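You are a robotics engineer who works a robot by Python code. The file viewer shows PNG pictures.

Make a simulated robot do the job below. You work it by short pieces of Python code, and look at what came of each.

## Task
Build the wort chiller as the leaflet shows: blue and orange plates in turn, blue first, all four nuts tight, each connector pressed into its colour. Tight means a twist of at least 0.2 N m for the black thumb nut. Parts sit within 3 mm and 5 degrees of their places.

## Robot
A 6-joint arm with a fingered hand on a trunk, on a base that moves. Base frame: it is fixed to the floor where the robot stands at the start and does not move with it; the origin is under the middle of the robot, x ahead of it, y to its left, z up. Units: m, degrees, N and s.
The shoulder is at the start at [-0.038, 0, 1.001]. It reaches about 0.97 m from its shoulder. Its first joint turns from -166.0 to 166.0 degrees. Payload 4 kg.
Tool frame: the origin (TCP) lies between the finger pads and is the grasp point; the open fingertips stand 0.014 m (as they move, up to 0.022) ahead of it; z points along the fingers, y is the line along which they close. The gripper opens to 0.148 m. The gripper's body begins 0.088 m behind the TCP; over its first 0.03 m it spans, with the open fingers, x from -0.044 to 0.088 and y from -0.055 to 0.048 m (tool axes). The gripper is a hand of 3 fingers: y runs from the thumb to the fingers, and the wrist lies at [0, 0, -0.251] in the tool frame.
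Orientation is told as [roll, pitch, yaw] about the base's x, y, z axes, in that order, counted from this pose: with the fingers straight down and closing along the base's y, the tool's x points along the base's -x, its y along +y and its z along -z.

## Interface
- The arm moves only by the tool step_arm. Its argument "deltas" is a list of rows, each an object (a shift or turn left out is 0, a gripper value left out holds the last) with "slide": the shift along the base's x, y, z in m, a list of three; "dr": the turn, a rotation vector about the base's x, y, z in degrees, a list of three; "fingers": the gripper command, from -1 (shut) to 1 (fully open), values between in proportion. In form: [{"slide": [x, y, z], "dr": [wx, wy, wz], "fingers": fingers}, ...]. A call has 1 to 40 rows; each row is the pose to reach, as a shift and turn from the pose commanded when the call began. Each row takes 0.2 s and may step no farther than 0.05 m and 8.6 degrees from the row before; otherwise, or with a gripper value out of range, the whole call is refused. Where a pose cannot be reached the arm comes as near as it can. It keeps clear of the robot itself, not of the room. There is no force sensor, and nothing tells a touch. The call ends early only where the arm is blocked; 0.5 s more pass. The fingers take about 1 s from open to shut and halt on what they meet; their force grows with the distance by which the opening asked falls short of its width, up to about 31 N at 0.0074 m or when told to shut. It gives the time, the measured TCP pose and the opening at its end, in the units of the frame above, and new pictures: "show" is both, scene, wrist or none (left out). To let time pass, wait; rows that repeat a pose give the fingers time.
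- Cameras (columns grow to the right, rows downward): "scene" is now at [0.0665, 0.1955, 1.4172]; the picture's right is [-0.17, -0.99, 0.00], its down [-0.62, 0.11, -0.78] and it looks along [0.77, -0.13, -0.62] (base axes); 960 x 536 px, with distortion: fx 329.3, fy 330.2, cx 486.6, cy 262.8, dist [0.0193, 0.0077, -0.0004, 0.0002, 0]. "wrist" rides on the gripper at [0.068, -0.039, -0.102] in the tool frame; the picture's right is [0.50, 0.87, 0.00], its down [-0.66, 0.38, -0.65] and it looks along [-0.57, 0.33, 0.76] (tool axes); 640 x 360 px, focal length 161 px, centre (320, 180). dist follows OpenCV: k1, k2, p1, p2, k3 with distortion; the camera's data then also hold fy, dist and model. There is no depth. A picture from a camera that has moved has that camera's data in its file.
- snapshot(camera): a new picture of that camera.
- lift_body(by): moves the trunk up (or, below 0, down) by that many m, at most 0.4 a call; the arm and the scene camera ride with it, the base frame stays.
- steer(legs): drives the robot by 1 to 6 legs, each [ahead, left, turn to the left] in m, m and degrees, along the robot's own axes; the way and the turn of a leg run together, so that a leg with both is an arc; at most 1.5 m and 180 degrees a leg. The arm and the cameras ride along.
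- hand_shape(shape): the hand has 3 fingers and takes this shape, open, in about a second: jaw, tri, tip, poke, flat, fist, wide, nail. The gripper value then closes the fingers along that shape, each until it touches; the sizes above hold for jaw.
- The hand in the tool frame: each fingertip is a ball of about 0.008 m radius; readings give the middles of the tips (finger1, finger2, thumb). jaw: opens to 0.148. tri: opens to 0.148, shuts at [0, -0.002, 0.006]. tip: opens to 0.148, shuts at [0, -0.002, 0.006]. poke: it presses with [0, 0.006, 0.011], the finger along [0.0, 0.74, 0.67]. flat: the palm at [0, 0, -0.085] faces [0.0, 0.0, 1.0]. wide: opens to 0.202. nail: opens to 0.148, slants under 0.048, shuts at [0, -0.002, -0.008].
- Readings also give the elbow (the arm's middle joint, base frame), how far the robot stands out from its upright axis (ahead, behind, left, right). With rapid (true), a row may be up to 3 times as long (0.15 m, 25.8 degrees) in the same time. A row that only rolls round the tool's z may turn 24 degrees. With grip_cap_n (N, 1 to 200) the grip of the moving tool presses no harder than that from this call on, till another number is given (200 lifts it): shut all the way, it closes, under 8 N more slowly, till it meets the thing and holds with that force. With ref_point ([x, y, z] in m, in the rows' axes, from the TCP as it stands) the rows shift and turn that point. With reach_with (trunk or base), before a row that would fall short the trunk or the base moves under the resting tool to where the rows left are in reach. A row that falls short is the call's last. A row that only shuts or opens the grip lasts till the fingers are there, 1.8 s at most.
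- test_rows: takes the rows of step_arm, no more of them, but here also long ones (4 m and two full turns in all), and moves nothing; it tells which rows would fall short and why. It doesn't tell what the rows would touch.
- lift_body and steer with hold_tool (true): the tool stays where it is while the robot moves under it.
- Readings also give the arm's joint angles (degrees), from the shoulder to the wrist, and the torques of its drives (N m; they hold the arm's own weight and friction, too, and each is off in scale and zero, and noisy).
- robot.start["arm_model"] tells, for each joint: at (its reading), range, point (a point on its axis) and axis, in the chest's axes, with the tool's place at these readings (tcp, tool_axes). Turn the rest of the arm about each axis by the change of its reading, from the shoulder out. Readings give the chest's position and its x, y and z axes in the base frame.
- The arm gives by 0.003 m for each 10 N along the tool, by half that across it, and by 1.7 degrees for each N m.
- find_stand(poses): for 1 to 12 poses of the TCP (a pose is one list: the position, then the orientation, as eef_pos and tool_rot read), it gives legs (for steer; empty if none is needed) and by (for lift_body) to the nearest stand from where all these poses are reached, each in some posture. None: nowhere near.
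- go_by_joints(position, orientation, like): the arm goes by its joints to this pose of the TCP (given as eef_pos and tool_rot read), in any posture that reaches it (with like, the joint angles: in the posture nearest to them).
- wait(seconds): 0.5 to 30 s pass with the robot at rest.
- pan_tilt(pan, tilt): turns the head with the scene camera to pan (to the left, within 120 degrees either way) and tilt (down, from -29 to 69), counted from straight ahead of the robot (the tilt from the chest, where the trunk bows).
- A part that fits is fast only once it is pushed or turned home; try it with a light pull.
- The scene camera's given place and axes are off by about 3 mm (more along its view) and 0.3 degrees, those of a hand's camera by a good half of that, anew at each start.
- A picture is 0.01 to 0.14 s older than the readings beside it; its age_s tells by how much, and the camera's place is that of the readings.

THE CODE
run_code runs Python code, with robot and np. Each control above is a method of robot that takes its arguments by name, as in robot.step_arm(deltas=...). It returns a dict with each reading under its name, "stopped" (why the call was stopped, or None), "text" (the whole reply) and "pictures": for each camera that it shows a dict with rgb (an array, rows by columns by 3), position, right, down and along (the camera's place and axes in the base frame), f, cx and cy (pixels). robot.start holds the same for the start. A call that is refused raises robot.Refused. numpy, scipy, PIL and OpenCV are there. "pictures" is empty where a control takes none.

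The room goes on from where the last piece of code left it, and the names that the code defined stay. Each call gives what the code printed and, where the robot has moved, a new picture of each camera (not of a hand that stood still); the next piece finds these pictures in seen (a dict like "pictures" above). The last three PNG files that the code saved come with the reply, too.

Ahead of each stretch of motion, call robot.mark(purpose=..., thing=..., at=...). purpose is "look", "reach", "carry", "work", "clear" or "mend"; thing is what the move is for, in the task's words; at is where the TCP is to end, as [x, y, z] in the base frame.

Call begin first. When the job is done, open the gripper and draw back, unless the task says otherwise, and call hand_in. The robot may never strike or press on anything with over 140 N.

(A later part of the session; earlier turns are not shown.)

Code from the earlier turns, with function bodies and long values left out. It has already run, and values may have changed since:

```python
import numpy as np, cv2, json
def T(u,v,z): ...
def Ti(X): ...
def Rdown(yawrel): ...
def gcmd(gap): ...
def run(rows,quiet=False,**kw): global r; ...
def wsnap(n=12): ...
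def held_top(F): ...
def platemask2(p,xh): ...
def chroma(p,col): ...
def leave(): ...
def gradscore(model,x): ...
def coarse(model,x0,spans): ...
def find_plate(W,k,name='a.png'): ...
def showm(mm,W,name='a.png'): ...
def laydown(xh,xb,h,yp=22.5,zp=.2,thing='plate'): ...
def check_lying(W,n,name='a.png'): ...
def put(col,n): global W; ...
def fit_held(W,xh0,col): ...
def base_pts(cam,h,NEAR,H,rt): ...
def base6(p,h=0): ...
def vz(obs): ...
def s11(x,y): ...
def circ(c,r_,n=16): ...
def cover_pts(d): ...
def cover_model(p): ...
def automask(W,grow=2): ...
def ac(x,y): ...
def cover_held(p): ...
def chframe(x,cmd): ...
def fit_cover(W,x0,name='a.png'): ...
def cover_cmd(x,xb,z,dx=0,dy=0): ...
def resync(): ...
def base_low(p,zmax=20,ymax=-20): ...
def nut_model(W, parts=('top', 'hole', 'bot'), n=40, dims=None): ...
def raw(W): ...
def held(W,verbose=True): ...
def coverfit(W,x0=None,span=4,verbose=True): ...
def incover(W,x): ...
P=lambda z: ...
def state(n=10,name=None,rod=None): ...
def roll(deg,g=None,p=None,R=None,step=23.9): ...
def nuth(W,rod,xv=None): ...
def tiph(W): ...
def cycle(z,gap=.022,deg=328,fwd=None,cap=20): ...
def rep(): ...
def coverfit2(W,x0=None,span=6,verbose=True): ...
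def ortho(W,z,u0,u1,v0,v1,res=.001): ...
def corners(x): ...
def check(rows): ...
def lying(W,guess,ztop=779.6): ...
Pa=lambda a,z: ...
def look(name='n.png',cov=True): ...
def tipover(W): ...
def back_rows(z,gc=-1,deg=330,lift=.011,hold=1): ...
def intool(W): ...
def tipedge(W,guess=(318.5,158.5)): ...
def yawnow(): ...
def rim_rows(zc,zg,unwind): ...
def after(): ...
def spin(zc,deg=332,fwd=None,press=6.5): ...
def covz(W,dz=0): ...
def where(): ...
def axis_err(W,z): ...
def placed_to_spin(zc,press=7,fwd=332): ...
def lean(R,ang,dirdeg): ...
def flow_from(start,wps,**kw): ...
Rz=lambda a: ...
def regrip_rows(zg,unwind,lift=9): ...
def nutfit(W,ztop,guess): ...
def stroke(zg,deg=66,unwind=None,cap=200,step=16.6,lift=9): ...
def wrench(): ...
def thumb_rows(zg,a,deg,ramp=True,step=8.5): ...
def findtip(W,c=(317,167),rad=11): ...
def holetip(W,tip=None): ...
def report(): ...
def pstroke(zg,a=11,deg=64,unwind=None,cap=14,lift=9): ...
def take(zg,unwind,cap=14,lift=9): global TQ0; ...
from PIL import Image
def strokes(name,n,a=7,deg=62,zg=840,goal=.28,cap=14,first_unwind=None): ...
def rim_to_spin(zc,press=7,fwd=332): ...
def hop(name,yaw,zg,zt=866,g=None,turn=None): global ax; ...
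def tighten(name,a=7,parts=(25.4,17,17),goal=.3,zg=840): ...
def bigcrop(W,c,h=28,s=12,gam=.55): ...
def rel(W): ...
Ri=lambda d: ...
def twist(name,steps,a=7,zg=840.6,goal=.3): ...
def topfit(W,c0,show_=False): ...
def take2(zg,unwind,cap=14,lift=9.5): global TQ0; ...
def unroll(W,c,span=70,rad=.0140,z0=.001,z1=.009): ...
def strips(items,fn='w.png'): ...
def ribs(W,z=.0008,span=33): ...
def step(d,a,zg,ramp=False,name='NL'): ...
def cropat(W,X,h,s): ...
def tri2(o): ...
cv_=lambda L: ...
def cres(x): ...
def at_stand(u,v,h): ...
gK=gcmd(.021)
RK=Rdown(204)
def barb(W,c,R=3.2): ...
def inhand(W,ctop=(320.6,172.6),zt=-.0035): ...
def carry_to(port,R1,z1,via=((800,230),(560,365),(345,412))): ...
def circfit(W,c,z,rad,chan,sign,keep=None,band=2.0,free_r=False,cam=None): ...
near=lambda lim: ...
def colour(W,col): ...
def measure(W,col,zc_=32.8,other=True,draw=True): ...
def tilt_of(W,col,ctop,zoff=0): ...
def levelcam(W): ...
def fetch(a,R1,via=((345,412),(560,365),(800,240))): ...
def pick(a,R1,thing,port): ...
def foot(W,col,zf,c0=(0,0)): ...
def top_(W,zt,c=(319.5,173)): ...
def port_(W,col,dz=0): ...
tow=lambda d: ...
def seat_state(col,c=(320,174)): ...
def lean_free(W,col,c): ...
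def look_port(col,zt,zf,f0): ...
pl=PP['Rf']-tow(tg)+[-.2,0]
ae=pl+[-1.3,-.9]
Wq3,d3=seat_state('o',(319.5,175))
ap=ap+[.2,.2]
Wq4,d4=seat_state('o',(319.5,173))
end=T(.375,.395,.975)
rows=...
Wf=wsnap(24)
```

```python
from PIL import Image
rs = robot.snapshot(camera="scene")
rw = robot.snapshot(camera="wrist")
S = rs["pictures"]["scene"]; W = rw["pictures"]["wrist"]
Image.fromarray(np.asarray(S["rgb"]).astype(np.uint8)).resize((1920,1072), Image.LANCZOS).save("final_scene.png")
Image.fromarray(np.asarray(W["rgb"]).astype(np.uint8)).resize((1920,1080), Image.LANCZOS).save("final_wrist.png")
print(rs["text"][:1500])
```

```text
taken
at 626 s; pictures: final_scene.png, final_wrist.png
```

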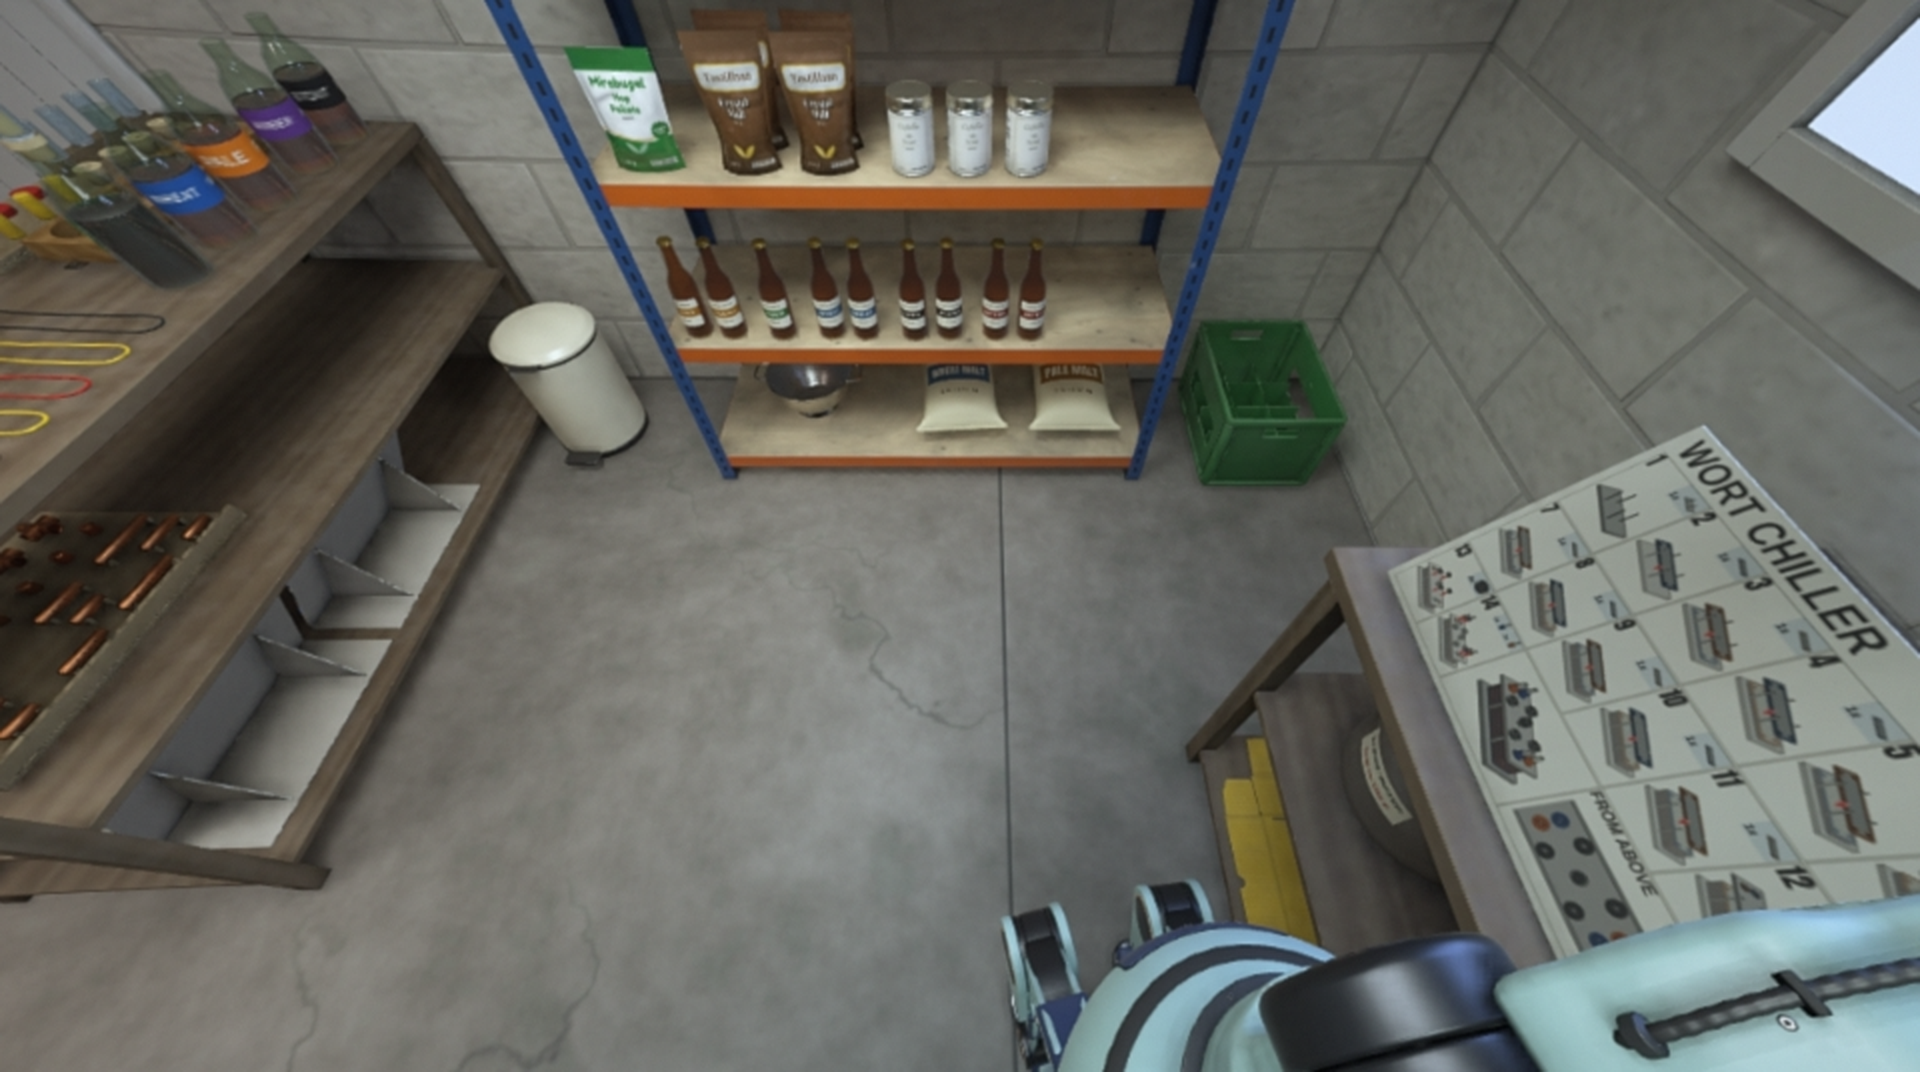

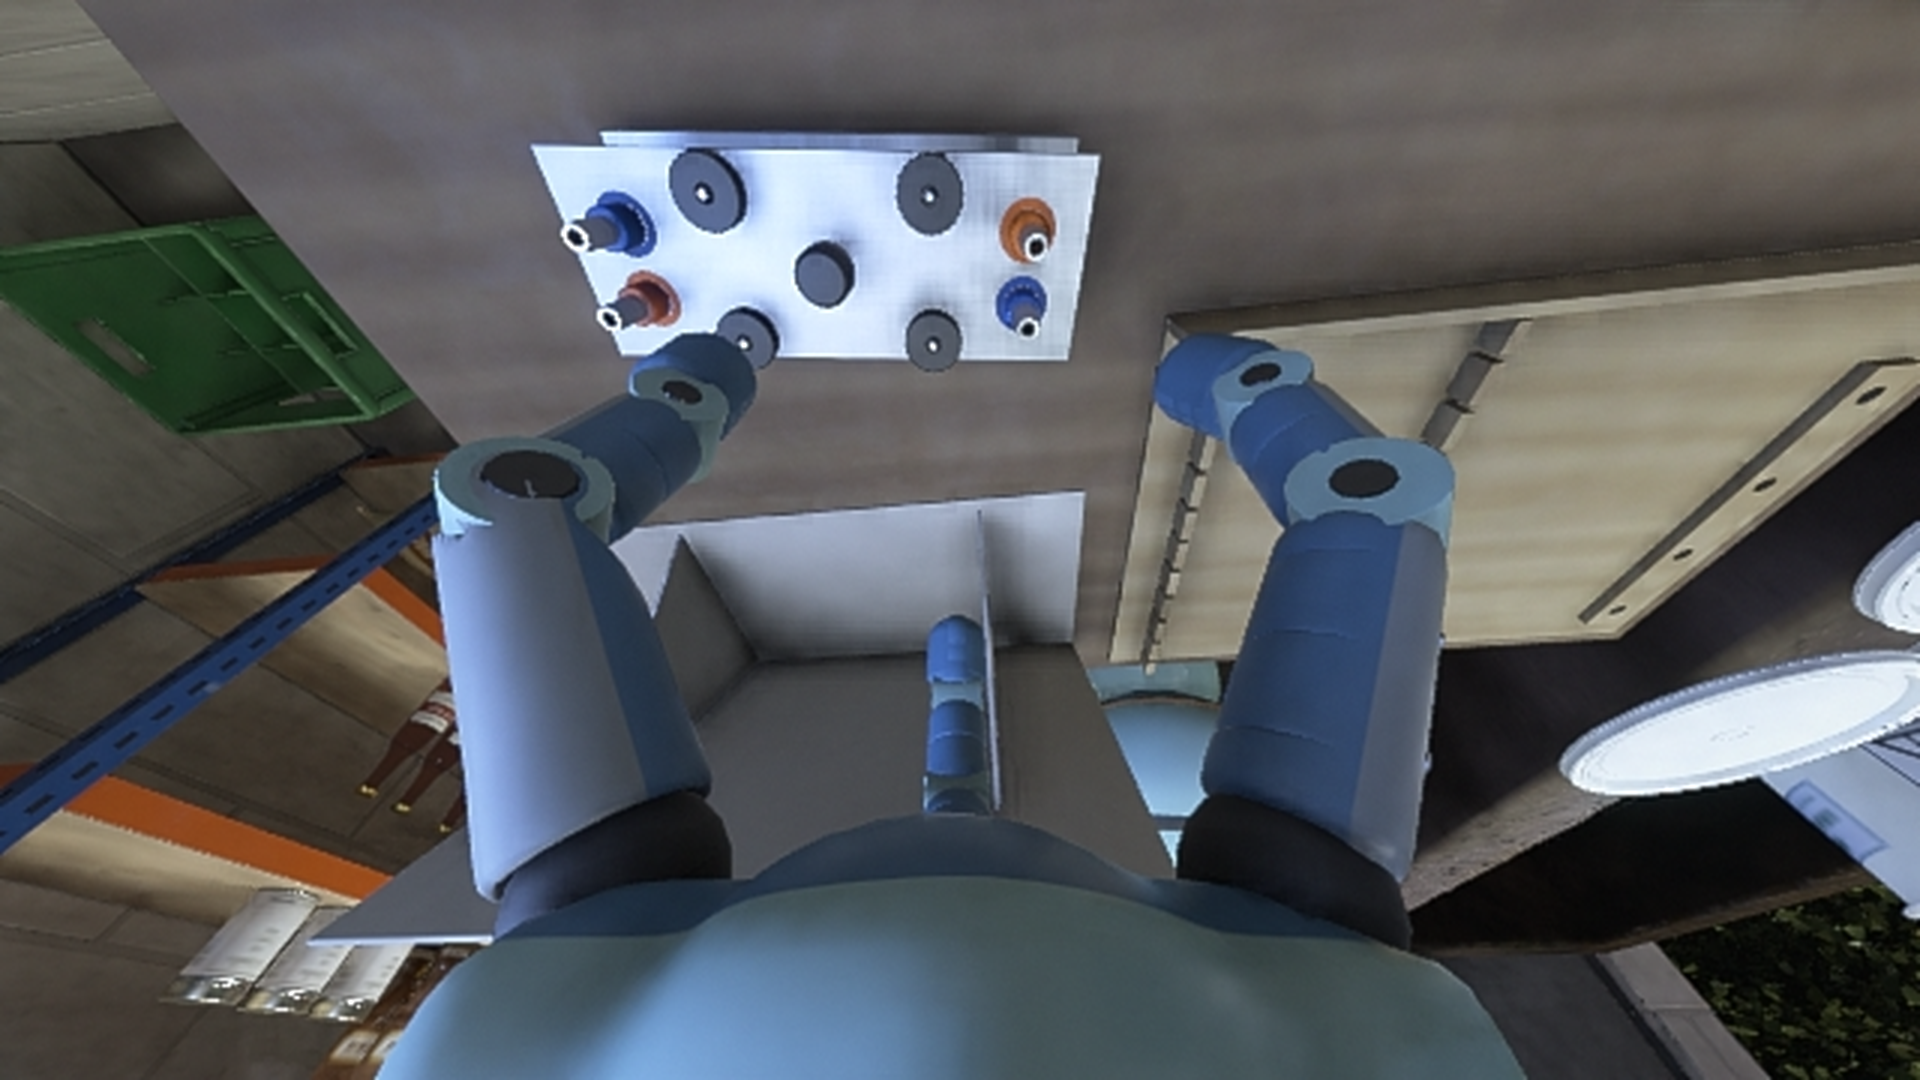

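Request:
hand_in()

```text
Handed in.
```

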